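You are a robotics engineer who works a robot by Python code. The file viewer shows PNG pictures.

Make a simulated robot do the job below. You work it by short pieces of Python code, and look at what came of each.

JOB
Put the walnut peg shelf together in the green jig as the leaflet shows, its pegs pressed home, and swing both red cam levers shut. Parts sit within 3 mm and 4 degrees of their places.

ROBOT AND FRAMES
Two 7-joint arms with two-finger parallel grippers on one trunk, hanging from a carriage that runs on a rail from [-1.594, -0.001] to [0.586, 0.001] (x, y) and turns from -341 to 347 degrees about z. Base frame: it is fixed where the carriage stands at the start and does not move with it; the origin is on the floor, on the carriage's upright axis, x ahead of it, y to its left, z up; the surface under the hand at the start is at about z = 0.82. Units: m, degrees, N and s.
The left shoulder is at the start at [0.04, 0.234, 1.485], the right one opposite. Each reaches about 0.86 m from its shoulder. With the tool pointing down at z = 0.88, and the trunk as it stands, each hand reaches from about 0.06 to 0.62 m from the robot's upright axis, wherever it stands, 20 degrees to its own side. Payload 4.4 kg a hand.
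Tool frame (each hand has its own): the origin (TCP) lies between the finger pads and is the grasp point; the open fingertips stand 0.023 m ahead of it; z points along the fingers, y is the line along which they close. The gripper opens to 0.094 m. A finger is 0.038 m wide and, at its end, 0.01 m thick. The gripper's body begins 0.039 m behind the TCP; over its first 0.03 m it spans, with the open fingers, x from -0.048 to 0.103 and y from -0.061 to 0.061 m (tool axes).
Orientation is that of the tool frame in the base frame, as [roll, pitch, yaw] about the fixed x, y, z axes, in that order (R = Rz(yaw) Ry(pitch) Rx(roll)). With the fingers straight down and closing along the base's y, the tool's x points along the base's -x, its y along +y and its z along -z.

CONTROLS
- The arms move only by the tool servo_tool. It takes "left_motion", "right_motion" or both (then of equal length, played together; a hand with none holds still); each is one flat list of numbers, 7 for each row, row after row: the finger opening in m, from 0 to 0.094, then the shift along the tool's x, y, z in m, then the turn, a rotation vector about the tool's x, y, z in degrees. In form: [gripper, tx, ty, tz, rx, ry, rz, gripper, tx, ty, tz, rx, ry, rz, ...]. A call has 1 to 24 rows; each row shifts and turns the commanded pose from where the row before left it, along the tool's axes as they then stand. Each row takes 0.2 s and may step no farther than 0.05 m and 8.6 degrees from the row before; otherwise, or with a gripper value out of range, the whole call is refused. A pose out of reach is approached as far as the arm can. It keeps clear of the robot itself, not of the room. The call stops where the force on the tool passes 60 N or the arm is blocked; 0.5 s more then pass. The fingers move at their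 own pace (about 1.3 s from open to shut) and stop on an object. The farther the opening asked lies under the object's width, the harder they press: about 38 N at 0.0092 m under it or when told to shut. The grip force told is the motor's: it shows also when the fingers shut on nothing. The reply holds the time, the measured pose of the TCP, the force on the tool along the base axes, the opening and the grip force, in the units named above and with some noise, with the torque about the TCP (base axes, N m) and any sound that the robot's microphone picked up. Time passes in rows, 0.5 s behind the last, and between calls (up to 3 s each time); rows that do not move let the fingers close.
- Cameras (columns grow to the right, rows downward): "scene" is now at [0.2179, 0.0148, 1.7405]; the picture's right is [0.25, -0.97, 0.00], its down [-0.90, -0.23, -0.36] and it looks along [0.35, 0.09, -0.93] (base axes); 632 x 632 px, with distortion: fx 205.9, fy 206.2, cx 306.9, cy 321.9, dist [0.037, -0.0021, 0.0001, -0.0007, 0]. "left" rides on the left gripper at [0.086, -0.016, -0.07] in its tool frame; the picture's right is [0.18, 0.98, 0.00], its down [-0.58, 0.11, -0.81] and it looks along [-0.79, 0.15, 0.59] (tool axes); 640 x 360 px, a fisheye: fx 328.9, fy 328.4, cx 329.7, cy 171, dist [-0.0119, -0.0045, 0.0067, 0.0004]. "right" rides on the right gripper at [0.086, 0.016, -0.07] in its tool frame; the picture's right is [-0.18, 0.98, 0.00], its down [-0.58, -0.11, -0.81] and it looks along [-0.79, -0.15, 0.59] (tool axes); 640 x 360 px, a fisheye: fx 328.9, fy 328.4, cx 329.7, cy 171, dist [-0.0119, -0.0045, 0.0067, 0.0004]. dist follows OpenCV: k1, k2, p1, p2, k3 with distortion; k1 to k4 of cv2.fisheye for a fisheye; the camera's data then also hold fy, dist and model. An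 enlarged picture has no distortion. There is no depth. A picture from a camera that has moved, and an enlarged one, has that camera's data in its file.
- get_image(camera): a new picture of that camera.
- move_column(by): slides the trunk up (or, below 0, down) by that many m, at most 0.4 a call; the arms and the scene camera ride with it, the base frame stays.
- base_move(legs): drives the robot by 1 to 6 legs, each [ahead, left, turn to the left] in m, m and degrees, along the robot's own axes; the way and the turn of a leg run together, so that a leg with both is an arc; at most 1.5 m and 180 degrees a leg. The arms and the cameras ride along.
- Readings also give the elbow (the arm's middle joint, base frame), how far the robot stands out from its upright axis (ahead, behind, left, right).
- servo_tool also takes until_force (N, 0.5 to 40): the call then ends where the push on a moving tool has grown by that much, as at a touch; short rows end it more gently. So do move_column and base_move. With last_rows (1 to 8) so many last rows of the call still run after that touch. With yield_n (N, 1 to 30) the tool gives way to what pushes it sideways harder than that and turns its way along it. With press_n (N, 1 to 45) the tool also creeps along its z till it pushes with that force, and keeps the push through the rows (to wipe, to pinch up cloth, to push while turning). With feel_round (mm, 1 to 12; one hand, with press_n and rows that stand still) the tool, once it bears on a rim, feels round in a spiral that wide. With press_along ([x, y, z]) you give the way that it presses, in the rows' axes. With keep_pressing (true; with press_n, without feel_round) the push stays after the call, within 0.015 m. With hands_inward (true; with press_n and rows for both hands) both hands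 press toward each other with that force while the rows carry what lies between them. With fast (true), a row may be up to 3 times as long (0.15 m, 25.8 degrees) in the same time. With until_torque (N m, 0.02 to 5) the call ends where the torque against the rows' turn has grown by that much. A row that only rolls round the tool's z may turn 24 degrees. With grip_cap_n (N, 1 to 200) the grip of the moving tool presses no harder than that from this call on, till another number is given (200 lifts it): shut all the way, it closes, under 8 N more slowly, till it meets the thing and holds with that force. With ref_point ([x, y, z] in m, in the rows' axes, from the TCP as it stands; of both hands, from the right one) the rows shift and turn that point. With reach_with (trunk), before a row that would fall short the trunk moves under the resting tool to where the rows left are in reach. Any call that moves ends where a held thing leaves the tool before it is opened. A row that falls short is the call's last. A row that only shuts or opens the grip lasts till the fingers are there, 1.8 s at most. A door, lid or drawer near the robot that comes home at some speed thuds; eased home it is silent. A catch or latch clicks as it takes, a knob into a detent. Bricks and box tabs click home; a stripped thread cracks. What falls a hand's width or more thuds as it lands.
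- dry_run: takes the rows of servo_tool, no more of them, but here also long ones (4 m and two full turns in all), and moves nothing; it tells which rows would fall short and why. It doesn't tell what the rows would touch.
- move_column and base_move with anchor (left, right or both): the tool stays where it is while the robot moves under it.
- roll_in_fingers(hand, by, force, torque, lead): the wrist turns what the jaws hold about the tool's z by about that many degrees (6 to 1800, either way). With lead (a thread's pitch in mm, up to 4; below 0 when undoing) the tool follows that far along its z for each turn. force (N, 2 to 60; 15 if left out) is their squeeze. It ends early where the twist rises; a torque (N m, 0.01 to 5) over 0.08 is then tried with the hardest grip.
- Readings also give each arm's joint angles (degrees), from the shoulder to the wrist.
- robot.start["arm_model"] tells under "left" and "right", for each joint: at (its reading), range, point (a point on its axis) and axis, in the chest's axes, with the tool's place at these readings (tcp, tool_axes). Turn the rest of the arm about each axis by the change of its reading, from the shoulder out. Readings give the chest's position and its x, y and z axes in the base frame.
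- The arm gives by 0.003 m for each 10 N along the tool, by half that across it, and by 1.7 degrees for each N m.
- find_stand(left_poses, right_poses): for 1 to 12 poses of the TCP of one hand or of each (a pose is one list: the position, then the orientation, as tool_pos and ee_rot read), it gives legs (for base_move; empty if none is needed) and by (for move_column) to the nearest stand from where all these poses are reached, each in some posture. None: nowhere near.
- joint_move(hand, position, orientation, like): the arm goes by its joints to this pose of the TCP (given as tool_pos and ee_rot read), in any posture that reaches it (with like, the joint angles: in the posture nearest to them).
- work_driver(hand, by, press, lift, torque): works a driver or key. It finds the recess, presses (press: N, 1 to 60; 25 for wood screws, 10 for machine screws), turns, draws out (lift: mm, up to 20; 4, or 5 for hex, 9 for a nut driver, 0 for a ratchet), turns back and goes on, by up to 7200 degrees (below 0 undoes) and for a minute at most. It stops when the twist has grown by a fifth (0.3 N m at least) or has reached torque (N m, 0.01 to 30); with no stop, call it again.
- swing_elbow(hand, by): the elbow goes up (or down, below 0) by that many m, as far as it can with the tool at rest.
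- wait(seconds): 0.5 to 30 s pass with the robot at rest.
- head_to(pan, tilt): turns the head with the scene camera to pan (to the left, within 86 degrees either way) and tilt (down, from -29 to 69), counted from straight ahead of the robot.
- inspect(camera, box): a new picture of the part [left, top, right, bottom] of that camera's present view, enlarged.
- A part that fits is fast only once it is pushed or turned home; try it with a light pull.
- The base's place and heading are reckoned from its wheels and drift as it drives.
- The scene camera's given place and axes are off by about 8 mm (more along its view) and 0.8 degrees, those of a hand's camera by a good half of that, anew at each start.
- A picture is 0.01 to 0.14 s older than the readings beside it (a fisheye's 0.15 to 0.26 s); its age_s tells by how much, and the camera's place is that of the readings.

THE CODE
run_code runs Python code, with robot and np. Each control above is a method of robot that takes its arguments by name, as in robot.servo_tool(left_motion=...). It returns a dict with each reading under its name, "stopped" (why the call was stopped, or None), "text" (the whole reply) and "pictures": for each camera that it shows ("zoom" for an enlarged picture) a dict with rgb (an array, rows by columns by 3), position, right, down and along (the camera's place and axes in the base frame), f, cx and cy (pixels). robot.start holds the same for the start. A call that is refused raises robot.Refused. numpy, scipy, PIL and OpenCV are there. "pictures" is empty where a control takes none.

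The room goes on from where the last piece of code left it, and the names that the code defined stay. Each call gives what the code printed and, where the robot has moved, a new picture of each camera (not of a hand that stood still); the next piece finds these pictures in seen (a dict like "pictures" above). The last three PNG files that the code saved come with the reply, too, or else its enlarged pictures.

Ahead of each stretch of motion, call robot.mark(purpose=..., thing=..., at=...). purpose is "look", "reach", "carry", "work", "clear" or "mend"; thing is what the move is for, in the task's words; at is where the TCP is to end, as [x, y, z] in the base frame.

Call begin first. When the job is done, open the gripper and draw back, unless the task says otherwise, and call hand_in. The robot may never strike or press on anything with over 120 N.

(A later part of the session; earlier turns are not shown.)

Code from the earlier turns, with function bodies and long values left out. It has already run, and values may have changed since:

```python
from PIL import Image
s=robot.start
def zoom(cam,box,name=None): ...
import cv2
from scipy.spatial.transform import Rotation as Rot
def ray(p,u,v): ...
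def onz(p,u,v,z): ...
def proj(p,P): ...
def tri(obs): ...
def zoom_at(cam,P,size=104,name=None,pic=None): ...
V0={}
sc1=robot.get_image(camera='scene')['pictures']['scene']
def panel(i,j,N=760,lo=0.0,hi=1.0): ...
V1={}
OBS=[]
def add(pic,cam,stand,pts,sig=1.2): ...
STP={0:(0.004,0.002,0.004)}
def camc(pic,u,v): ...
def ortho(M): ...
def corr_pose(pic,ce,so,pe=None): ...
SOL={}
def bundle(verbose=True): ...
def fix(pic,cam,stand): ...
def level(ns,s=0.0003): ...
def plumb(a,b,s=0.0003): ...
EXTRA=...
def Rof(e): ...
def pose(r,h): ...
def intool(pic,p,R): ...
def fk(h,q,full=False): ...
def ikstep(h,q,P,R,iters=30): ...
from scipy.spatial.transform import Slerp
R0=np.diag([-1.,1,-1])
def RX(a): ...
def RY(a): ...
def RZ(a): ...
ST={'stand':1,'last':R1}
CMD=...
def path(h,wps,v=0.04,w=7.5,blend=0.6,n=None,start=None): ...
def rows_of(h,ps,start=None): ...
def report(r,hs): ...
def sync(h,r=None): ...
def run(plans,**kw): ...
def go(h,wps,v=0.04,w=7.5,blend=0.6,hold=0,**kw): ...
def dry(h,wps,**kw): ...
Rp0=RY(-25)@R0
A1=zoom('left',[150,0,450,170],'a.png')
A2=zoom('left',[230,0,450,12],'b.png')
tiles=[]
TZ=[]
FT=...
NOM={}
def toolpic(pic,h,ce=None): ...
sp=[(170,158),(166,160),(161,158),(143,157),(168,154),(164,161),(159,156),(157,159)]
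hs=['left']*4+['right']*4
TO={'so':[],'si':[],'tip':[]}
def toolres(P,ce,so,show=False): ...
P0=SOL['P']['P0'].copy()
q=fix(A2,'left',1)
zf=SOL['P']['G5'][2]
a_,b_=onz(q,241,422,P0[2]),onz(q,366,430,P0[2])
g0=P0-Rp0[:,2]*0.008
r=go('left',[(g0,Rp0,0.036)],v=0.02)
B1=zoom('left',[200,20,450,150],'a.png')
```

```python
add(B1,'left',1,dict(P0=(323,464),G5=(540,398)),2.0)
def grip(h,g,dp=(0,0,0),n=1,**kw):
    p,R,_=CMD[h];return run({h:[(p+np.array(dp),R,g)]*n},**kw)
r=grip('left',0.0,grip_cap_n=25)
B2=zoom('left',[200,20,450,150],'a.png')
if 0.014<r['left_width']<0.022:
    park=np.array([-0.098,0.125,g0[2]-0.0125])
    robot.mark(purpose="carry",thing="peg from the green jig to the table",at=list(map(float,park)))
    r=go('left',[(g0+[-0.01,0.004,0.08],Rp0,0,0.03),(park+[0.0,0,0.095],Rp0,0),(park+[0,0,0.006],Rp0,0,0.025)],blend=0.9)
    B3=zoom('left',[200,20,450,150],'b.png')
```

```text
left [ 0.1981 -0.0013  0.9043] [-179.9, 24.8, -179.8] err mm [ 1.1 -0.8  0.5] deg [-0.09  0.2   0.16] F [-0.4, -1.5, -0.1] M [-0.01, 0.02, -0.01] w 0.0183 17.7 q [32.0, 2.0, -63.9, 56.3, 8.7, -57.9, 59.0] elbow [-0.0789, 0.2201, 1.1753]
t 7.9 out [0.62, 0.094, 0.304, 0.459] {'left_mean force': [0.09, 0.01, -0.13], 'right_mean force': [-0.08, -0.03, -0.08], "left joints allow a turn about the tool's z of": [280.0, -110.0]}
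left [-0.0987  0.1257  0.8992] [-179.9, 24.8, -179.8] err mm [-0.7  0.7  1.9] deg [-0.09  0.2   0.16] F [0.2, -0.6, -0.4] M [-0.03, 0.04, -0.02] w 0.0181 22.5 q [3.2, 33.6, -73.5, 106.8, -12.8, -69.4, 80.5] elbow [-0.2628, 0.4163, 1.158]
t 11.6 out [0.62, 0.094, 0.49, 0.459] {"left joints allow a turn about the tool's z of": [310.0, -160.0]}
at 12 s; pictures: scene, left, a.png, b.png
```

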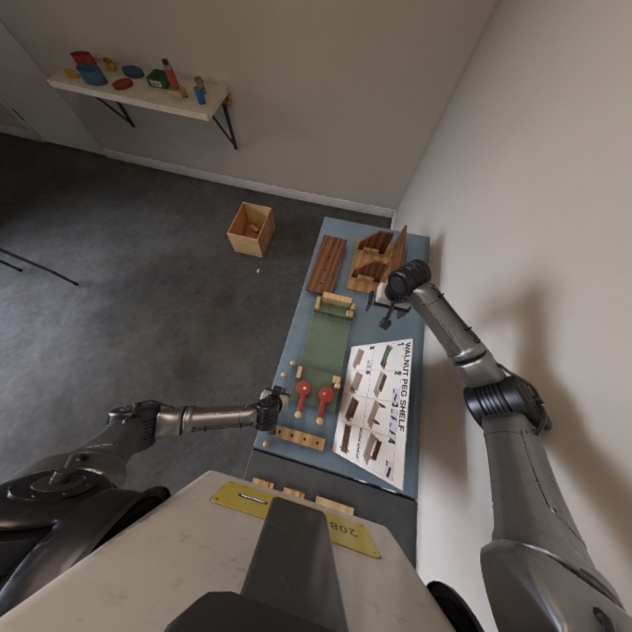

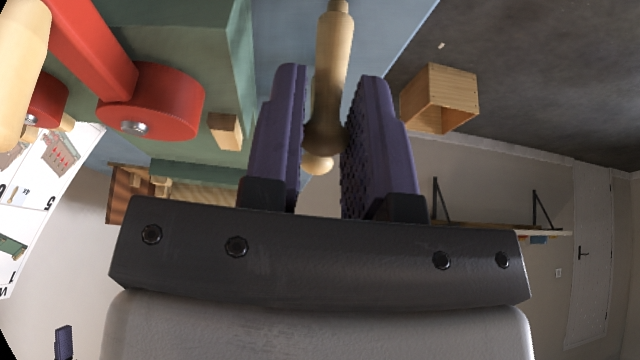

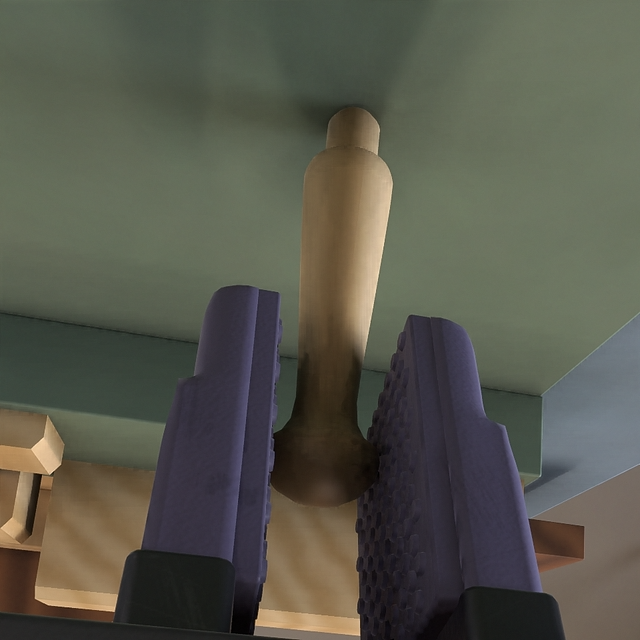

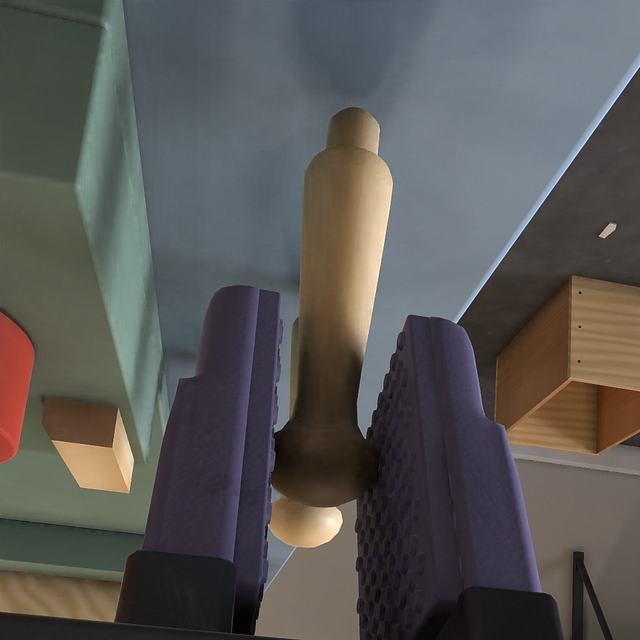

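```python
C1=zoom('left',[40,10,280,190],'a.png');rC=r
def line(h,d,n,**kw):
    p,R,g=CMD[h];d=np.array(d,float)
    r=run({h:[(p+d*(i+1)/n,R,g) for i in range(n)]},**kw)
    if r.get('stopped'): CMD[h][0]=pose(r,h)[0]
    return r
r=line('left',[0,0,-0.011],8,until_force=2.0)
print(r['text'])
B4=zoom('left',[200,20,450,150],'b.png')
```

```text
STOPPED: stopped in row 6 (left hand): the force on the tool changed by as much as was asked; the commanded pose now lies on the row's line, as far along as the tool got
left [-0.0982  0.1249  0.8918] [-179.9, 24.8, -179.8] err mm [-0.2 -0.1  5.5] deg [-0.09  0.2   0.16] F [-0.7, -0.4, 0.7] M [0.0, -0.03, 0.01] w 0.0181 22.4 q [3.0, 33.2, -73.5, 105.5, -13.1, -68.5, 80.7] elbow [-0.262, 0.4143, 1.1515]
t 13.3 out [0.62, 0.094, 0.487, 0.459] {"left joints allow a turn about the tool's z of": [310.0, -160.0], 'stopped in row 6 (left hand)': "the force on the tool changed by as much as was asked; the commanded pose now lies on the row's line, as far along as the tool got"}
time: 13.3
left_tool_pos: [-0.0982, 0.1249, 0.8918]
left_ee_rot: [-179.9, 24.8, -179.8]
left_force: [-0.7, -0.4, 0.7]
left_ft_torque: [0.0, -0.03, 0.01]
left_width: 0.0181
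left_finger_force: 22.4
left_joint angles: [3.0, 33.2, -73.5, 105.5, -13.1, -68.5, 80.7]
left_elbow: [-0.262, 0.4143, 1.1515]
right_tool_pos: [0.2355, -0.1565, 1.1479]
right_ee_rot: [179.9, 0.0, -179.7]
right_force: [0.7, -0.6, -0.4]
right_ft_torque: [0.02, 0.01, 0.01]
right_width: 0.0943
right_finger_force: 0.0
right_joint angles: [51.6, 26.1, -57.6, 85.0, 54.7, -98.1, 46.4]
right_elbow: [-0.0054, -0.3734, 1.282]
left joints allow a turn about the tool's z of: [310.0, -160.0]
trunk travel left (down, up): [-0.621, 0.149]
robot x, y, heading: [-0.3297, -0.0034, 0.1]
stands out: [0.62, 0.094, 0.487, 0.459]
chest position: [-0.3288, 0.0002, 1.4838]
chest axes: [[1.0, 0.0039, 0.0], [-0.0039, 1.0, 0.0], [0.0, 0.0, 1.0]]
head pan, tilt: [14.3, 68.8]
stopped in row 6 (left hand): the force on the tool changed by as much as was asked; the commanded pose now lies on the row's line, as far along as the tool got
at 13 s; pictures: scene, left, a.png, b.png
```

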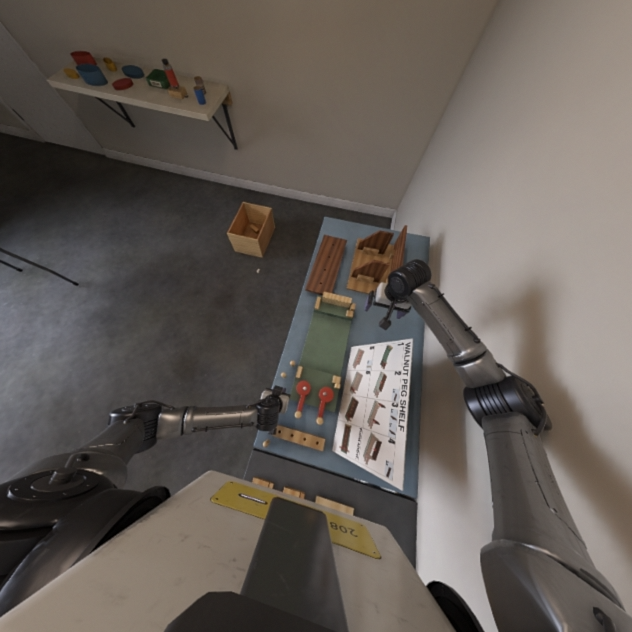

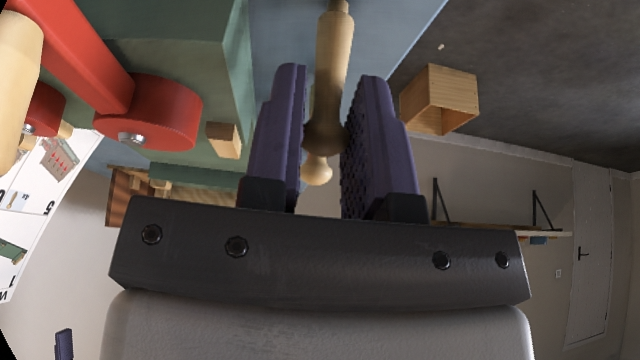

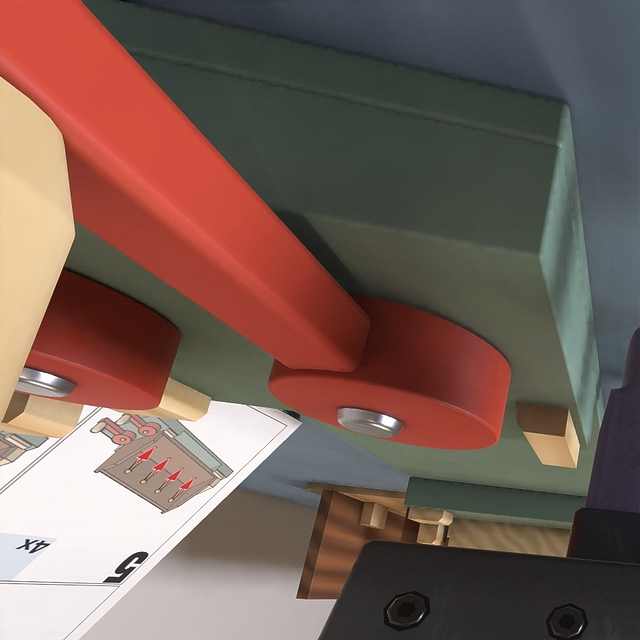

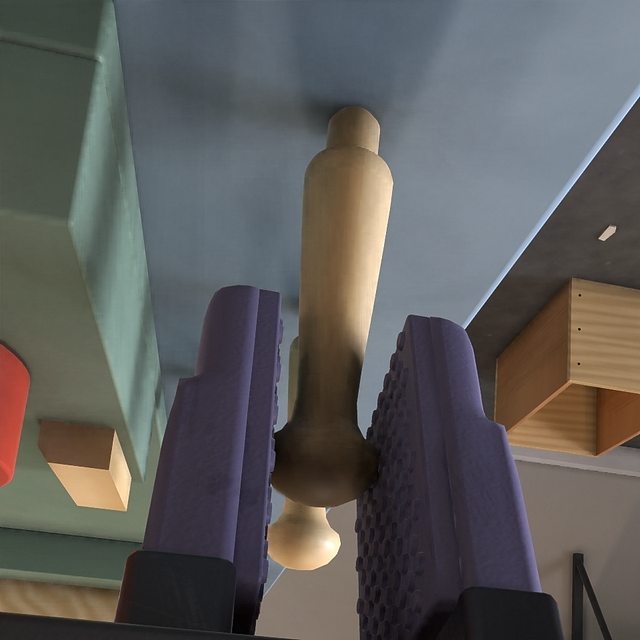

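```python
Rb=RZ(-2.1)@RX(-90)@R0
p=CMD['left'][0].copy()
pre=np.array([-0.11,0.235,0.875])
wp=[(p+[-0.003,0,0.05],Rp0,0.04,0.025),(p+[-0.006,0.07,0.07],Slerp([0,1],Rot.from_matrix([Rp0,Rb]))(0.45).as_matrix(),0.04),(pre,Rb,0.032)]
dry('left',wp+[(pre+[0,-0.11,-0.018],Rb,0.032)])
robot.mark(purpose="clear",thing="peg set on the table",at=list(map(float,wp[0][0])))
r=grip('left',0.04)
B5=zoom('left',[200,20,450,150],'b.png')
```

```text
19 every row is in reach
left [-0.0979  0.1252  0.8911] [-179.9, 24.8, -179.9] err mm [ 0.3  0.3 -0.7] deg [-0.09  0.2   0.06] F [0.2, -1.6, -0.2] M [0.01, 0.01, 0.0] w 0.0402 0.1 q [3.1, 33.2, -73.4, 105.4, -13.0, -68.5, 80.6] elbow [-0.2652, 0.4138, 1.1548]
t 14.1 out [0.62, 0.094, 0.487, 0.459] {'left_mean force': [-0.19, 0.05, 0.17], 'right_mean force': [0.01, -0.27, -0.22], "left joints allow a turn about the tool's z of": [310.0, -160.0]}
at 14 s; pictures: scene, left, b.png
```

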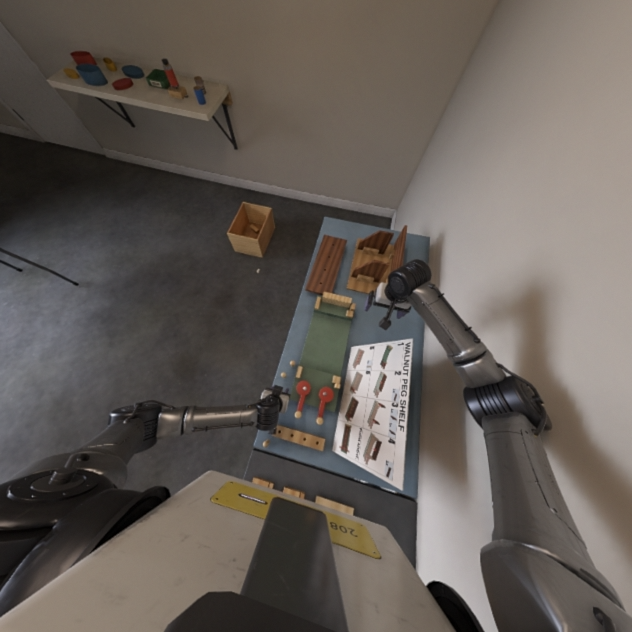

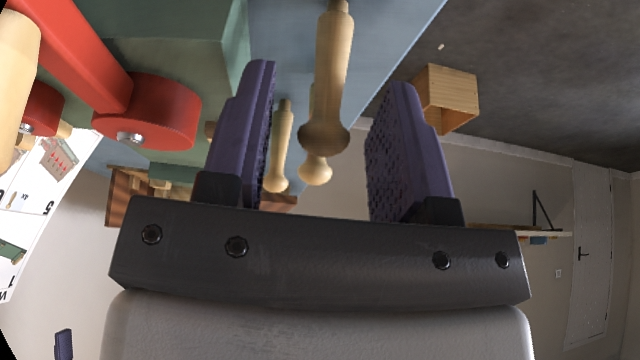

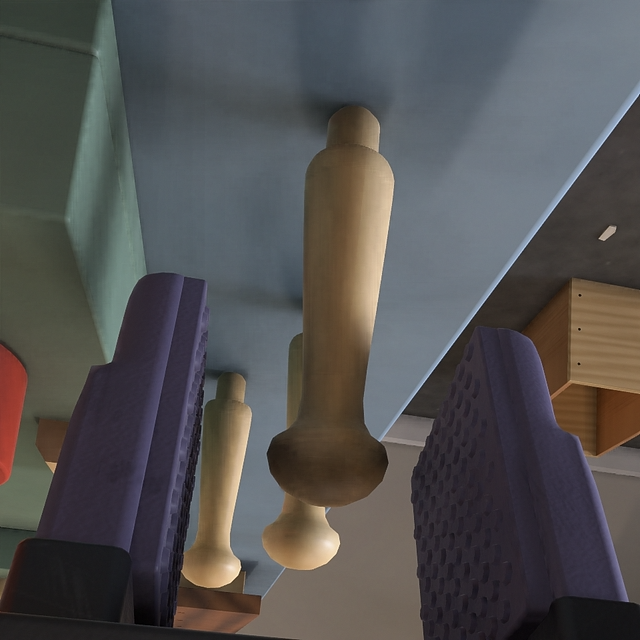

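```python
add(B5,'left',1,dict(P1=(211,567),P2=(301,541),P4=(327.5,458)),1.5)
wp[1]=(p+[-0.006,0.075,0.075],wp[1][1],0.04)
r=go('left',wp)
sc1b=robot.get_image(camera='scene')['pictures']['scene']
D1=zoom('left',[150,0,450,200],'a.png');rD=r
J2=zoom_at('scene',(-0.04,0.02,0.86),76,'b.png',sc1b)
J3=zoom_at('scene',(-0.22,0.06,0.86),84,'c.png',sc1b)
```

```text
left [-0.1097  0.236   0.8759] [-89.7, -0.1, 178.1] err mm [0.3 1.  0.9] deg [-0.3   0.11  0.2 ] F [-0.4, -0.2, 0.0] M [-0.01, 0.06, -0.02] w 0.0313 0.2 q [30.9, 34.6, -124.9, 51.3, 26.3, 80.6, 94.4] elbow [-0.1415, 0.425, 1.1981]
t 17.8 out [0.62, 0.094, 0.505, 0.459] {"left joints allow a turn about the tool's z of": [290.0, -80.0]}
at 18 s; pictures: scene, left, a.png, b.png, c.png
```

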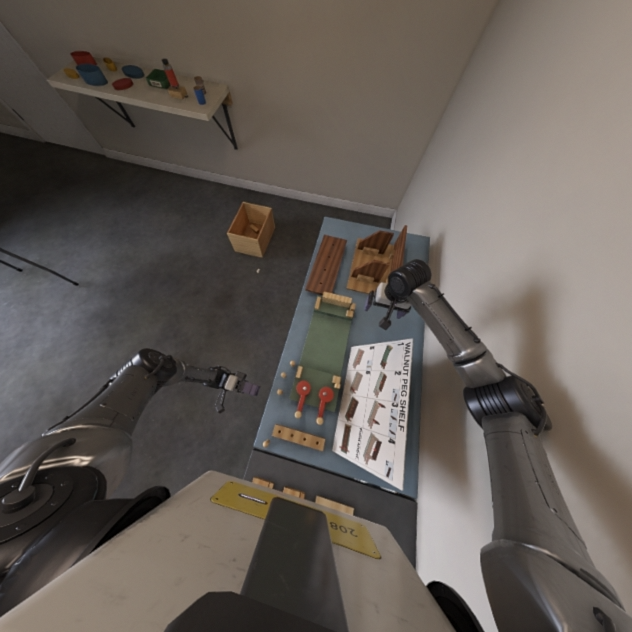

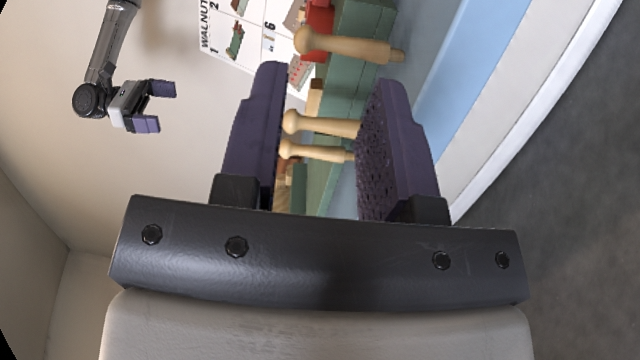

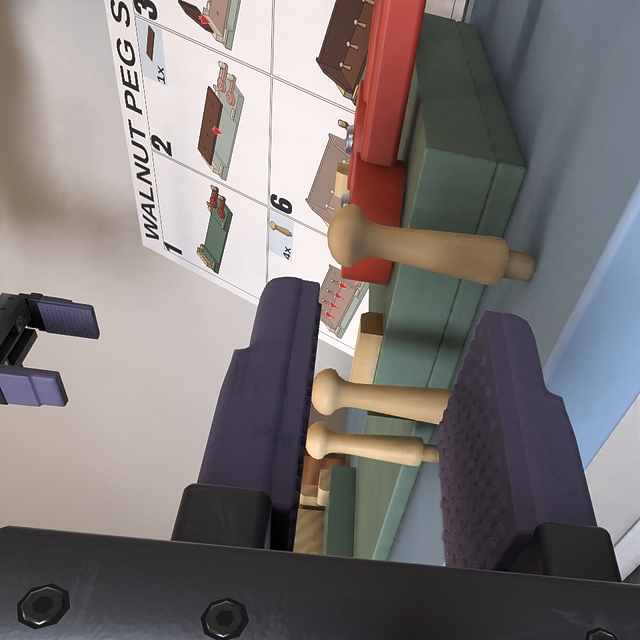

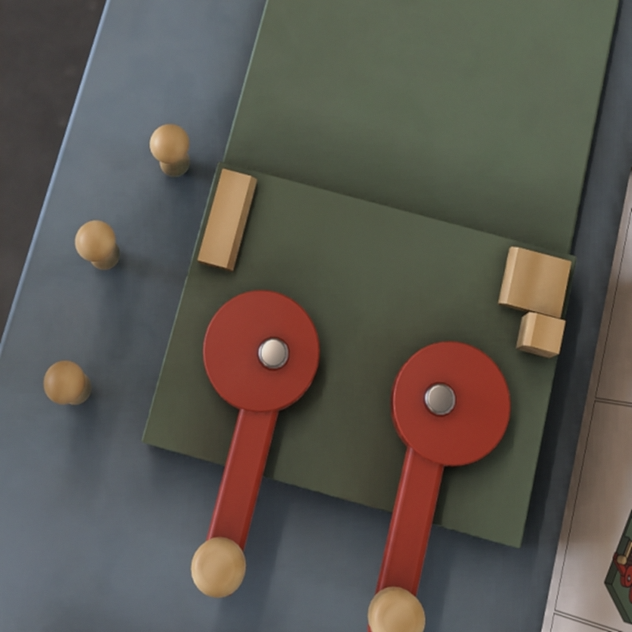

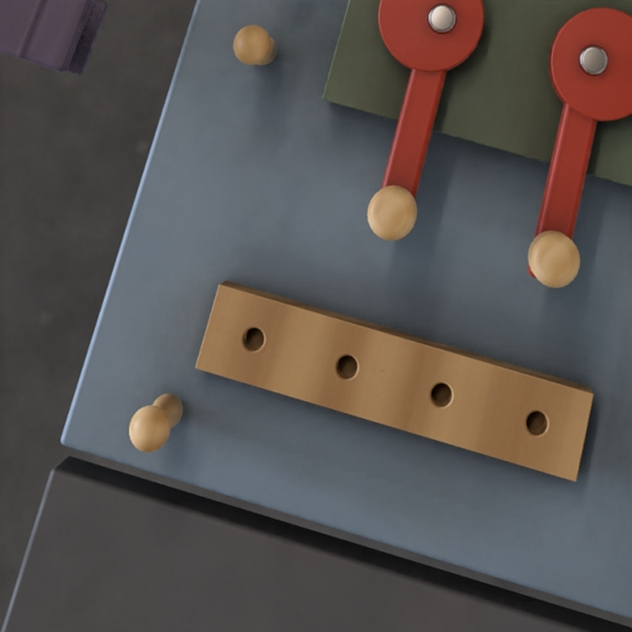

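```python
add(J2,'scene',1,dict(P1=(169.5,144),P2=(95.5,241),P4=(65,383),K1=(273,353.5),K2=(440,399.5),Q1=(221,163),Q2=(576,257),Q3=(142,440),Q4=(520,547),D1=(223,168),D2=(197,261)))
add(D1,'left',1,dict(P1=(318,440.5),P2=(326,392),P4=(347,235.5),Q3=(426,147),Q5=(526,166)),1.5)
add(C1,'left',1,dict(Q3=(540,254),Q5=(568,103),K1=(367,427),D2=(574,438),D1=(576,467)),1.5)
EXTRA+=[level(['G1','Q3']),plumb('Q3','Q5'),level(['P1','P4']),level(['D1','D2','A1','A2','C1','C2']),lambda P,ce,so:[(P['P0'][2]-P['P4'][2]-0.0123)/0.0004,(P['G5'][2]-P['Q5'][2]-0.0123)/0.0004]]
bundle(['P0','P1','P2','P4','G1','G2','G3','G4','G5','F3','F4','F5','Q1','Q2','Q3','Q5','K1','K2','D1','A1','B1','h1','h4','bn','bnb','bf','bf2'])
zp=SOL['P']['G3'][2];print('platform',zp)
q=fix(J2,'scene',1)
for n,uv,z in [('Din',(257,178),zp),('Din2',(233,270),zp),('Ein',(509,247),zp),('Ein2',(499,302),zp),('Tin',(521,317),zp),('Tin2',(517,348),zp),('cam1far',(275,292),0.882),('cam1near',(249,410),0.882),('cam1L',(205,338),0.882),('cam1R',(319,364),0.882),('cam2far',(461,343),0.882),('cam2L',(394,390),0.882),('cam2R',(510,416),0.882)]:
    print(n,onz(q,*uv,z))
q=fix(V1['jigfar'],'scene',1)
for n,uv,z in [('Ain',(182,222),zp),('Ain2',(150,345),zp),('Cin',(459,420),zp),('Bin',(505,356),zp)]: print(n,onz(q,*uv,z))
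q=fix(V0['jigfar2'],'scene',0)
for n,uv,z in [('Ain',(181,181),zp),('Ain2',(142,330),zp),('Cin',(471,418),zp),('Bin',(519,346),zp)]: print(n,onz(q,*uv,z))
q=fix(J3,'scene',1)
print('P3',onz(q,150,428,SOL['P']['P1'][2]),'edge',onz(q,61,441,0.82),onz(q,198,0,0.82))
```

```text
rms 1.063485758231217 [('right', 1, 'C2', np.float64(4.0)), ('left', 1, 'SHn', np.float64(3.0)), ('scene', 0, 'N7', np.float64(2.9)), ('left', 1, 'F3', np.float64(2.9)), ('scene', 1, 'D2', np.float64(3.2)), ('left', 1, 'D2', np.float64(2.6))]
scene [-3.332  -4.2459 -3.4416] [ 0.36    0.5036 -0.2618] sd [2.2 1.7 1.8]
left [ 1.1015  2.5768 -0.7006] [ 0.1551  0.3226 -0.1774] sd [0.2 0.7 0.9]
right [ 1.2069 -0.0715 -0.4828] [ 0.0477 -0.1864 -0.0735] sd [0.3 0.7 0.9]
{0: array([-1.02, -0.55, -0.05]), 1: array([0., 0., 0.])}
P0 [ 0.2011 -0.0001  0.897 ] [1.1 0.4 0.7]
P1 [0.029  0.109  0.8849] [1.1 0.5 0.7]
P2 [-0.0258  0.1308  0.8849] [1.1 0.5 0.7]
P4 [-0.0926  0.1259  0.8847] [1.1 0.5 0.6]
G1 [0.3786 0.0838 0.8602] [1.2 0.7 0.6]
G2 [ 0.3788 -0.1027  0.8602] [1.3 0.7 0.7]
G3 [0.2999 0.0834 0.8602] [1.1 0.6 0.7]
G4 [ 0.2996 -0.1027  0.8603] [1.2 0.6 0.7]
G5 [0.2997 0.0833 0.8333] [1.1 0.6 0.7]
F3 [0.3511 0.0562 0.9095] [1.2 0.6 0.8]
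F4 [ 0.3513 -0.0755  0.9096] [1.2 0.6 0.8]
F5 [0.3513 0.0561 0.8603] [1.2 0.6 0.7]
Q1 [0.0297 0.083  0.8603] [1.1 0.6 0.7]
Q2 [ 0.0306 -0.1019  0.8602] [1.2 0.6 0.7]
Q3 [-0.1087  0.0846  0.8601] [1.1 0.5 0.6]
Q5 [-0.1088  0.0847  0.8213] [1.1 0.5 0.7]
K1 [-0.0547  0.0331  0.8863] [1.1 0.5 0.8]
K2 [-0.0549 -0.0483  0.8863] [1.2 0.6 0.8]
D1 [0.0262 0.0809 0.8708] [1.2 0.6 0.8]
A1 [0.3646 0.08   0.8709] [1.2 0.7 0.8]
B1 [ 0.3645 -0.0992  0.8902] [1.3 0.6 1.6]
h1 [0.4468 0.0841 0.8634] [1.3 0.8 1. ]
h4 [0.6977 0.0751 0.8634] [1.9 1.3 1. ]
bn [0.3947 0.1501 0.8634] [1.3 0.8 1. ]
bnb [0.3953 0.1505 0.8493] [1.6 1.  1.7]
bf [0.7538 0.1368 0.8634] [2.1 1.4 1. ]
bf2 [0.7488 0.0074 0.8634] [2.1 1.3 1. ]
platform 0.8602404584455531
Din [0.0274 0.0636 0.8602]
Din2 [-0.0197  0.0634  0.8602]
Ein [ 0.0264 -0.0681  0.8602]
Ein2 [-0.0011 -0.0688  0.8602]
Tin [-0.0053 -0.0808  0.8602]
Tin2 [-0.0202 -0.0819  0.8602]
cam1far [-0.0267  0.0398  0.882 ]
cam1near [-0.0822  0.038   0.882 ]
cam1L [-0.056  0.067  0.882]
cam1R [-0.0536  0.0109  0.882 ]
cam2far [-0.027  -0.0528  0.882 ]
cam2L [-0.056  -0.0266  0.882 ]
cam2R [-0.0535 -0.0825  0.882 ]
Ain [0.3654 0.0624 0.8602]
Ain2 [0.3055 0.0622 0.8602]
Cin [ 0.305  -0.0694  0.8602]
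Bin [ 0.3387 -0.0827  0.8602]
Ain [0.3654 0.0628 0.8602]
Ain2 [0.305  0.0629 0.8602]
Cin [ 0.3048 -0.0699  0.8602]
Bin [ 0.336  -0.0826  0.8602]
P3 [-0.272   0.1213  0.8849] edge [-0.3012  0.1714  0.82  ] [-0.0759  0.1711  0.82  ]
at 18 s; pictures: none, as the robot has not moved
```

```python
robot.mark(purpose="reach",thing="walnut back board",at=[0.578,0.128,0.8565])
r=robot.base_move(legs=[[0.692,0,0]])
print(r['text'])
R2=r;ST['last']=r;ST['stand']=2;STP[2]=(0.007,0.003,0.006)
sc2=robot.get_image(camera='scene')['pictures']['scene']
V2={}
V2['jigfar']=zoom_at('scene',(0.40,0.02,0.86),100,'a.png',sc2)
V2['tray']=zoom_at('scene',(0.62,-0.07,0.88),135,'b.png',sc2)
V2['L']=zoom('left',[150,0,450,200],'c.png')
```

```text
time: 21.5
left_tool_pos: [0.5842, 0.2362, 0.8742]
left_ee_rot: [-89.8, -0.1, 178.1]
left_force: [1.2, 0.2, -0.1]
left_ft_torque: [0.02, 0.01, -0.01]
left_width: 0.0313
left_finger_force: 0.1
left_joint angles: [30.9, 34.6, -124.9, 51.4, 26.4, 80.4, 94.4]
left_elbow: [0.553, 0.4267, 1.1958]
right_tool_pos: [0.9283, -0.154, 1.1472]
right_ee_rot: [179.9, 0.0, -179.7]
right_force: [0.7, -0.6, -0.1]
right_ft_torque: [-0.02, -0.02, 0.0]
right_width: 0.0943
right_finger_force: 0.0
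right_joint angles: [51.6, 26.0, -57.6, 85.0, 54.7, -98.1, 46.4]
right_elbow: [0.6866, -0.3704, 1.2815]
trunk travel left (down, up): [-0.621, 0.149]
robot x, y, heading: [0.364, 0.004, 0.1]
stands out: [0.621, 0.094, 0.505, 0.459]
chest position: [0.3644, 0.0007, 1.4841]
chest axes: [[1.0, 0.0038, 0.0007], [-0.0038, 1.0, 0.0], [-0.0007, 0.0, 1.0]]
head pan, tilt: [14.3, 68.7]
at 22 s; pictures: scene, right, left, a.png, b.png, c.png
```

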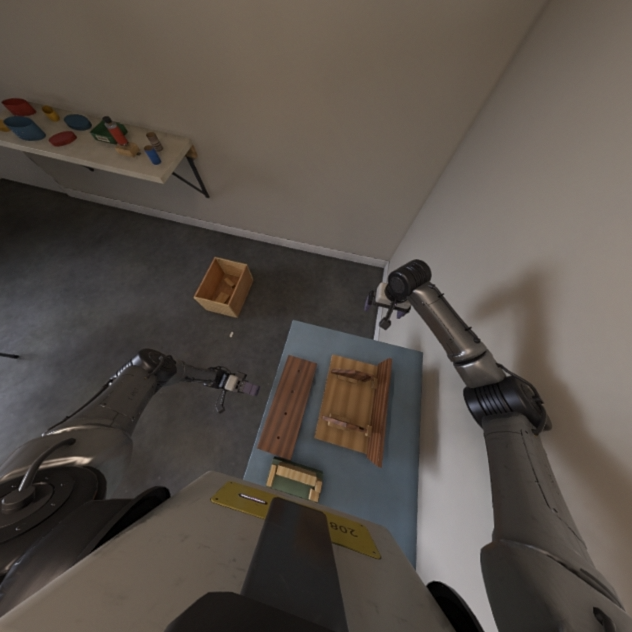

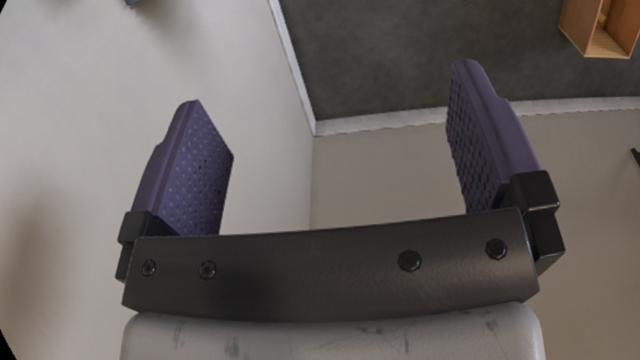

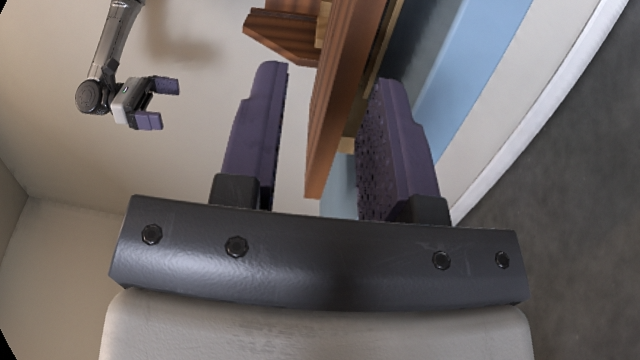

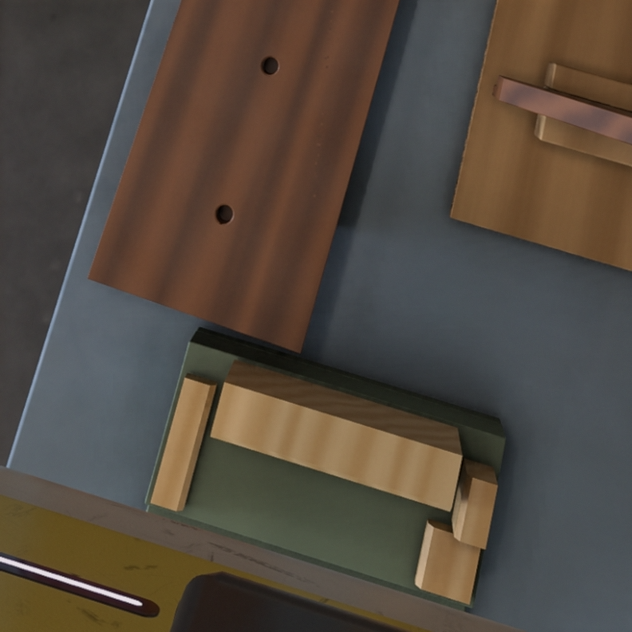

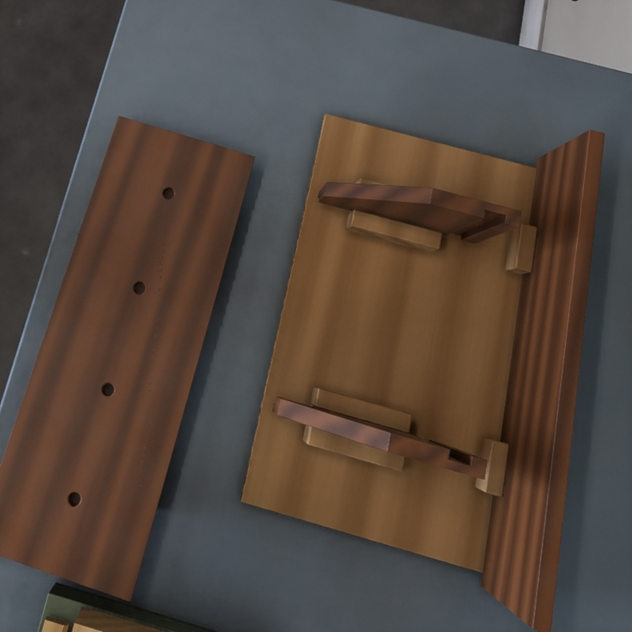

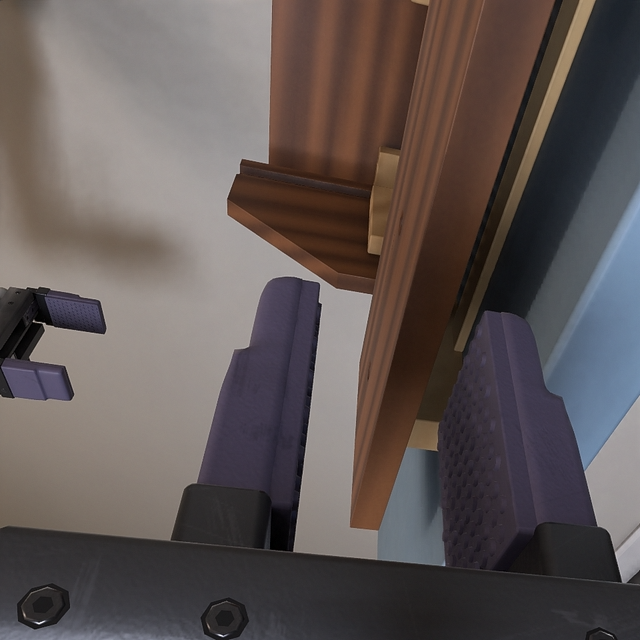

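```python
add(V2['jigfar'],'scene',2,dict(h1=(224.5,214),h2=(270,65.5),bn=(88,277),bn2=(301,353),T1=(450,217),G1=(189,341),G2=(505,438),F1=(224,382),F2=(462,456),F3=(210,437),F4=(451,512),A1=(186,378),A2=(151,504),B1=(497,484),B2=(486,549),C2=(471,601)))
add(V2['tray'],'scene',2,dict(h1=(74.5,499),h2=(108,389.5),h3=(139.5,288),h4=(168.5,193),bf=(119,115),bf2=(255,157),bn2=(132,601),T1=(241,501),T2=(325,114),SHf=(589,130),SHf2=(605,134)))
add(V2['L'],'left',2,dict(bf=(351,526),bfb=(379,530),S2=(228,200),S1=(228,215),S4=(241,160)),1.5)
V2['sN']=zoom_at('scene',(0.553,-0.14,0.92),64,'a.png',sc2)
V2['sF']=zoom_at('scene',(0.73,-0.15,0.92),68,'b.png',sc2)
V2['sh']=zoom_at('scene',(0.62,-0.25,0.94),120,'c.png',sc2)
```

```text
at 22 s; pictures: a.png, b.png, c.png
```

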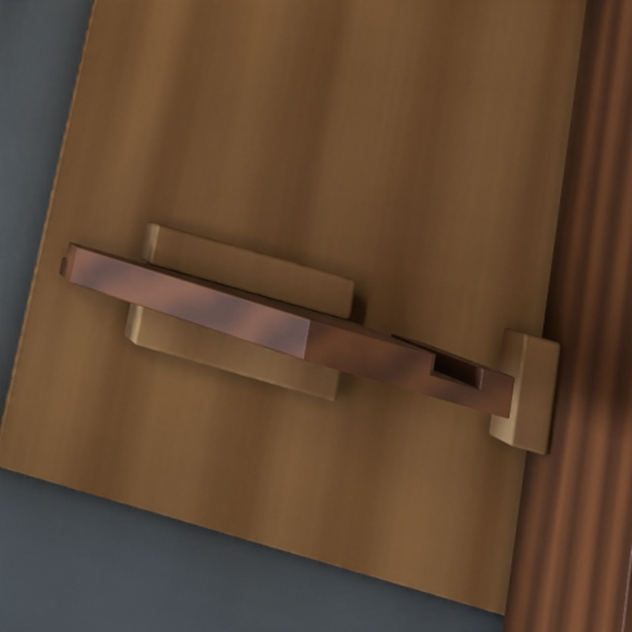

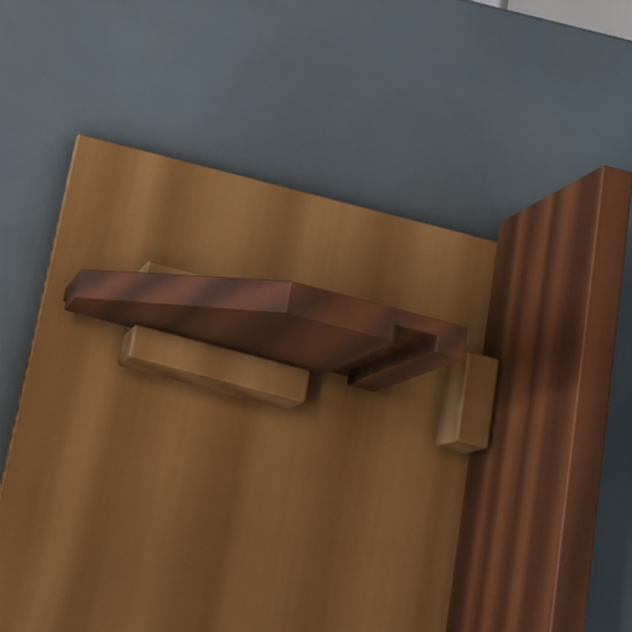

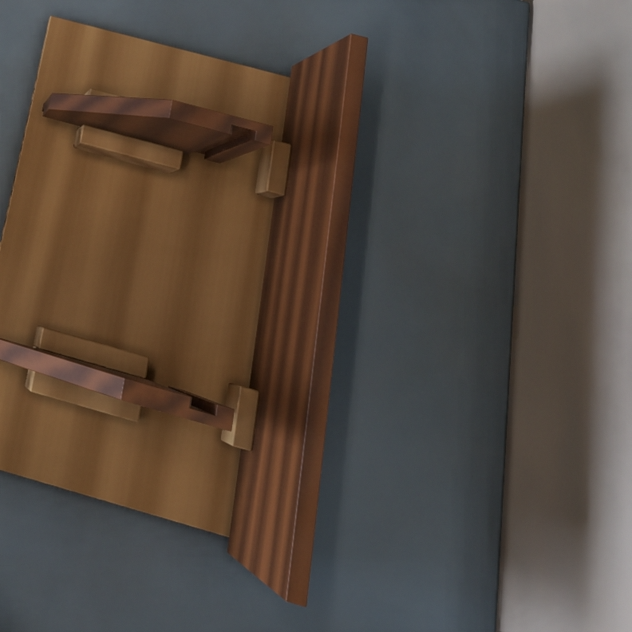

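```python
add(V2['sN'],'scene',2,dict(N1=(310,319),N2=(304,359),N3=(514,377),N4=(510,417),N7=(66,280),N8=(71,243),Ng1=(435,354),Ng2=(483,368),Ng3=(432,373),Ng4=(481,388)))
add(V1['sideN'],'scene',1,dict(Ng1=(515,135),Ng2=(565,146),N8=(107,226)))
add(V2['sF'],'scene',2,dict(S1=(293,281),S2=(287,313),S3=(466,327),S4=(463,360),S7=(74,298),S8=(80,269),T2=(79,134),SHf=(605,166),Sg1=(393,342),Sg2=(435,353),Sg3=(396,325),Sg4=(437,336)))
add(V1['sideF'],'scene',1,dict(S8=(88,253),Sg1=(508,151),Sg2=(558,161),Sg3=(511,138),Sg4=(560,148)))
add(V2['sh'],'scene',2,dict(SHf=(351,34),SHf2=(368,38),SHn=(287,601),SHn2=(307,606),T2=(50,16),SHnb=(229,552)))
add(V0['tray2'],'scene',0,dict(SHnb=(421,543)))
EXTRA+=[level(['h1','bn2']),level(['N1','N3']),level(['S1','S3','N1']),level(['SHf','SHn']),level(['T1','N5','N6','SHnb']),level(['bnb','bfb']),plumb('bn','bnb')][:5]
bundle(['F3','F4','F5','G3','Q5','h1','h2','h3','h4','bn','bnb','bf','bf2','bn2','T1','N1','N2','N3','N4','N5','N6','N7','N8','Ng1','Ng2','S1','S2','S3','S4','S7','S8','Sg1','Sg2','Sg3','Sg4','SHf','SHf2','SHn','SHn2','SHnb'])
P=SOL['P'];print(np.linalg.norm(P['bn']-P['bf']),np.linalg.norm(P['bn2']-P['bf2']),np.linalg.norm(P['bn']-P['bn2']),np.linalg.norm(P['bf']-P['bf2']))
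q=fix(V2['L'],'left',2)
for uv in [(351,526),(379,530)]:
    o,d=ray(q,*uv);print(o+d*(P['bf'][0]-o[0])/d[0])
```

```text
rms 1.0428351025579712 [('right', 1, 'C2', np.float64(4.6)), ('left', 1, 'F3', np.float64(2.5)), ('left', 1, 'SHn', np.float64(3.9)), ('scene', 0, 'bn2', np.float64(2.9)), ('left', 1, 'F3', np.float64(2.8)), ('scene', 1, 'D2', np.float64(3.2)), ('left', 1, 'D2', np.float64(2.7)), ('scene', 2, 'N8', np.float64(3.1)), ('scene', 1, 'N8', np.float64(2.6))]
scene [-4.1751 -4.1129 -2.4557] [ 0.3647  0.5606 -0.3163] sd [1.8 1.3 1.7]
left [ 1.1728  2.536  -0.535 ] [ 0.2612  0.2913 -0.1533] sd [0.2 0.6 0.9]
right [ 1.1654 -0.204  -0.305 ] [ 0.0753 -0.1786 -0.0891] sd [0.3 0.6 0.9]
{0: array([-1.24, -0.45, -0.05]), 2: array([-3.12, -1.41,  0.02]), 1: array([0., 0., 0.])}
F3 [0.3513 0.0563 0.909 ] [1.1 0.6 0.7]
F4 [ 0.3515 -0.0755  0.9092] [1.1 0.6 0.7]
F5 [0.3514 0.0561 0.8598] [1.1 0.6 0.6]
G3 [0.2999 0.0833 0.8598] [1.1 0.6 0.6]
Q5 [-0.1087  0.0846  0.8208] [1.1 0.5 0.7]
h1 [0.4465 0.084  0.8631] [1.2 0.7 0.7]
h2 [0.5301 0.0809 0.8631] [1.3 0.9 0.7]
h3 [0.6136 0.0781 0.863 ] [1.5 1.  0.7]
h4 [0.6975 0.0751 0.8631] [1.6 1.1 0.7]
bn [0.3949 0.1503 0.863 ] [1.2 0.8 0.7]
bnb [0.3951 0.1504 0.849 ] [1.5 1.  1.6]
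bf [0.7535 0.137  0.8631] [1.7 1.2 0.7]
bf2 [0.7485 0.0076 0.8631] [1.8 1.1 0.7]
bn2 [0.3909 0.02   0.8631] [1.3 0.7 0.7]
T1 [ 0.4742 -0.0485  0.8278] [1.3 0.7 0.9]
N1 [ 0.5601 -0.1316  0.9736] [1.4 0.8 0.8]
N2 [ 0.5476 -0.1316  0.9739] [1.4 0.8 0.9]
N3 [ 0.5604 -0.2011  0.9736] [1.4 0.8 0.8]
N4 [ 0.5482 -0.2013  0.9737] [1.4 0.8 0.9]
N5 [ 0.5486 -0.0584  0.8278] [1.4 0.8 0.9]
N6 [ 0.5488 -0.2021  0.8278] [1.5 0.9 0.9]
N7 [ 0.5477 -0.0569  0.8842] [1.4 0.8 1.1]
N8 [ 0.5608 -0.0568  0.882 ] [1.4 1.  1.1]
Ng1 [ 0.5604 -0.1741  0.9738] [1.4 0.8 1. ]
Ng2 [ 0.5603 -0.1905  0.9738] [1.5 0.8 1. ]
S1 [ 0.7396 -0.1319  0.9736] [1.7 1.  0.8]
S2 [ 0.727  -0.1318  0.9734] [1.7 1.  1. ]
S3 [ 0.7392 -0.2011  0.9735] [1.7 1.  0.8]
S4 [ 0.7265 -0.2011  0.9744] [1.7 1.  1. ]
S7 [ 0.726  -0.0579  0.8854] [1.7 1.  1.2]
S8 [ 0.7393 -0.0579  0.8836] [1.7 1.  1.2]
Sg1 [ 0.726  -0.1734  0.9747] [1.7 1.  1.1]
Sg2 [ 0.726  -0.1896  0.9749] [1.7 1.  1.1]
Sg3 [ 0.733  -0.174   0.9735] [1.7 1.  1.1]
Sg4 [ 0.7329 -0.1899  0.9737] [1.8 1.  1.1]
SHf [ 0.8216 -0.2517  0.9583] [1.9 1.2 1.2]
SHf2 [ 0.8219 -0.2639  0.9576] [2.1 1.4 2. ]
SHn [ 0.4646 -0.2526  0.9584] [1.4 0.9 1.1]
SHn2 [ 0.465  -0.2643  0.9572] [1.4 0.9 1.3]
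SHnb [ 0.4652 -0.2526  0.8278] [1.4 1.  0.9]
0.35888162735729645 0.3578088400586645 0.1302823852769996 0.12951374876738228
[0.7535 0.1366 0.863 ]
[0.7535 0.1373 0.8478]
at 22 s; pictures: none, as the robot has not moved
```

```python
def W2O(p,st=None):
    so=SOL['so'][ST['stand'] if st is None else st];return RZ(-np.degrees(so[2]))@(np.array(p,float)-[so[0],so[1],0])
def O2W(p,st=None):
    so=SOL['so'][ST['stand'] if st is None else st];return RZ(np.degrees(so[2]))@np.array(p,float)+[so[0],so[1],0]
def RW(R): return RZ(-np.degrees(SOL['so'][ST['stand']][2]))@R
q=fix(V2['jigfar'],'scene',2);print('edge',onz(q,150,0,0.821),onz(q,7,465,0.821))
q=fix(V2['tray'],'scene',2);print('edge',onz(q,127,0,0.821),onz(q,0,400,0.821))
dbase=sc2['position']-sc1['position'];print(dbase)
for h in CMD: CMD[h][0]=CMD[h][0]+[dbase[0],dbase[1],0]
print(CMD['left'][0],R2['left_tool_pos'])
CMD['left'][0]=np.array([0.5838,0.2363,0.875])
gb=W2O([0.578,0.137,0.8556])
r=go('left',[(gb+[0.0018,0.05,0],Rb,0.032),(gb,Rb,0.032,0.015)],v=0.025)
V2['L2']=zoom('left',[200,0,450,200],'a.png')
V2['g']=zoom_at('scene',(0.578,0.15,0.86),70,'b.png',sc2)
```

```text
edge [0.5453 0.1709 0.821 ] [0.285  0.1702 0.821 ]
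edge [0.8769 0.1692 0.821 ] [0.4959 0.1718 0.821 ]
[ 0.6928  0.0011 -0.0005]
[0.5828 0.2361 0.875 ] [0.5842, 0.2362, 0.8742]
left [0.5807 0.1373 0.8561] [-89.7, -0.2, 178.1] err mm [-0.5 -0.9  0.5] deg [-0.29  0.21  0.2 ] F [-0.3, -0.7, -0.6] M [-0.01, 0.03, 0.01] w 0.0313 0.1 q [28.6, 26.3, -121.4, 51.3, 27.3, 71.7, 94.0] elbow [0.5514, 0.3769, 1.1744]
t 23.4 out [0.62, 0.094, 0.456, 0.459] {"left joints allow a turn about the tool's z of": [290.0, -80.0]}
at 23 s; pictures: scene, left, a.png, b.png
```

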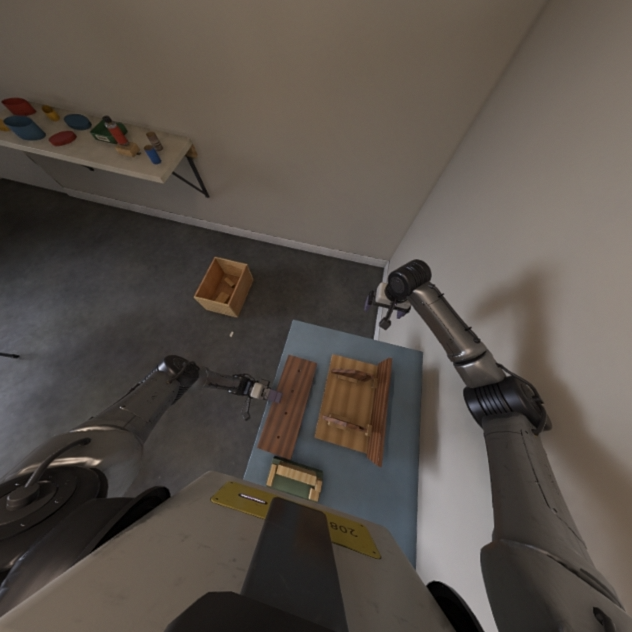

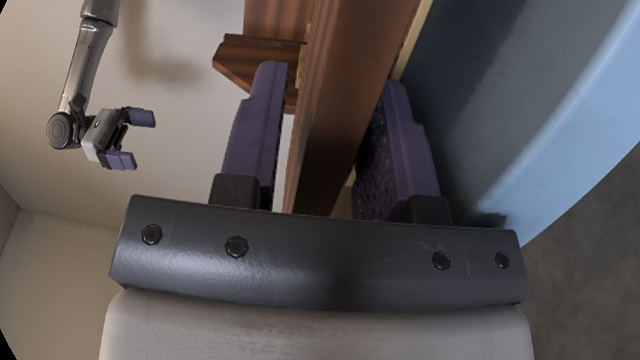

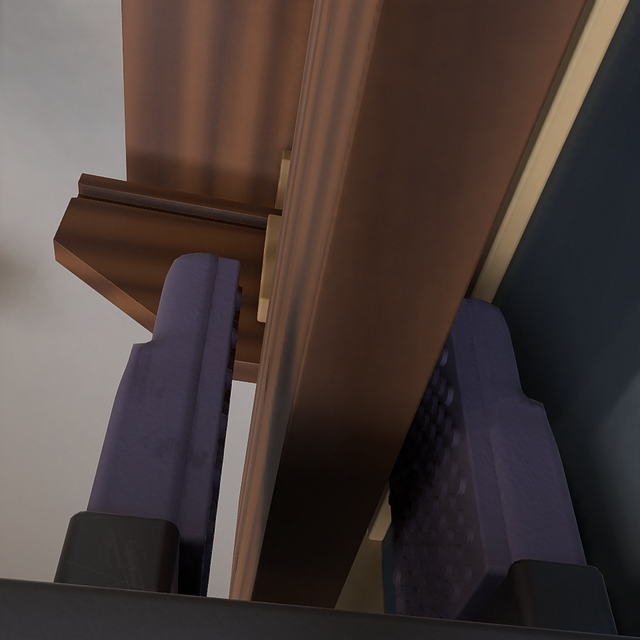

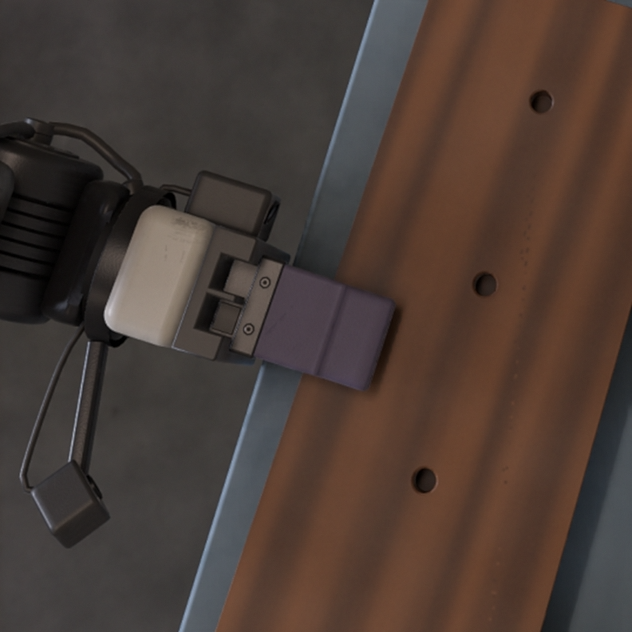

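```python
r=grip('left',0.0,grip_cap_n=200)
rG=r
V2['g2']=zoom_at('scene',(0.578,0.10,0.86),100,None,sc2)
V2['L3']=zoom('left',[200,0,450,200],'a.png')
if 0.010<r['left_width']<0.018:
    robot.mark(purpose="carry",thing="walnut back board",at=[0.169,0.055,0.87])
    Rb0=RX(-90)@R0
    r=go('left',[(gb+[0,0,0.035],Rb,0,0.018),(gb+[0,-0.02,0.10],Rb0,0,0.025)])
    V2['L4']=zoom('left',[200,0,450,200],'b.png')
```

```text
left [0.5806 0.1373 0.8558] [-89.8, -0.1, 178.1] err mm [-0.6 -0.9  0.2] deg [-0.2   0.11  0.2 ] F [0.4, 0.4, 0.0] M [0.05, -0.03, -0.05] w 0.016 37.6 q [28.5, 26.3, -121.3, 51.3, 27.3, 71.6, 93.9] elbow [0.5514, 0.3769, 1.1744]
t 24.1 out [0.62, 0.094, 0.456, 0.459] {'left_mean force': [-0.03, -0.06, -0.25], 'right_mean force': [-0.09, 0.16, -0.11], "left joints allow a turn about the tool's z of": [290.0, -80.0]}
left [0.5825 0.1169 0.9578] [-90.2, 0.2, -179.7] err mm [ 1.3 -1.3  2.2] deg [ 0.2 -0.2  0.3] F [0.3, 0.6, -5.2] M [0.29, -0.02, 0.0] w 0.0159 38.0 q [37.9, 39.6, -121.2, 85.0, 29.9, 52.9, 87.6] elbow [0.5747, 0.4562, 1.234]
t 25.9 out [0.62, 0.094, 0.536, 0.459] {"left joints allow a turn about the tool's z of": [320.0, -100.0]}
at 26 s; pictures: scene, left, a.png, b.png
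```

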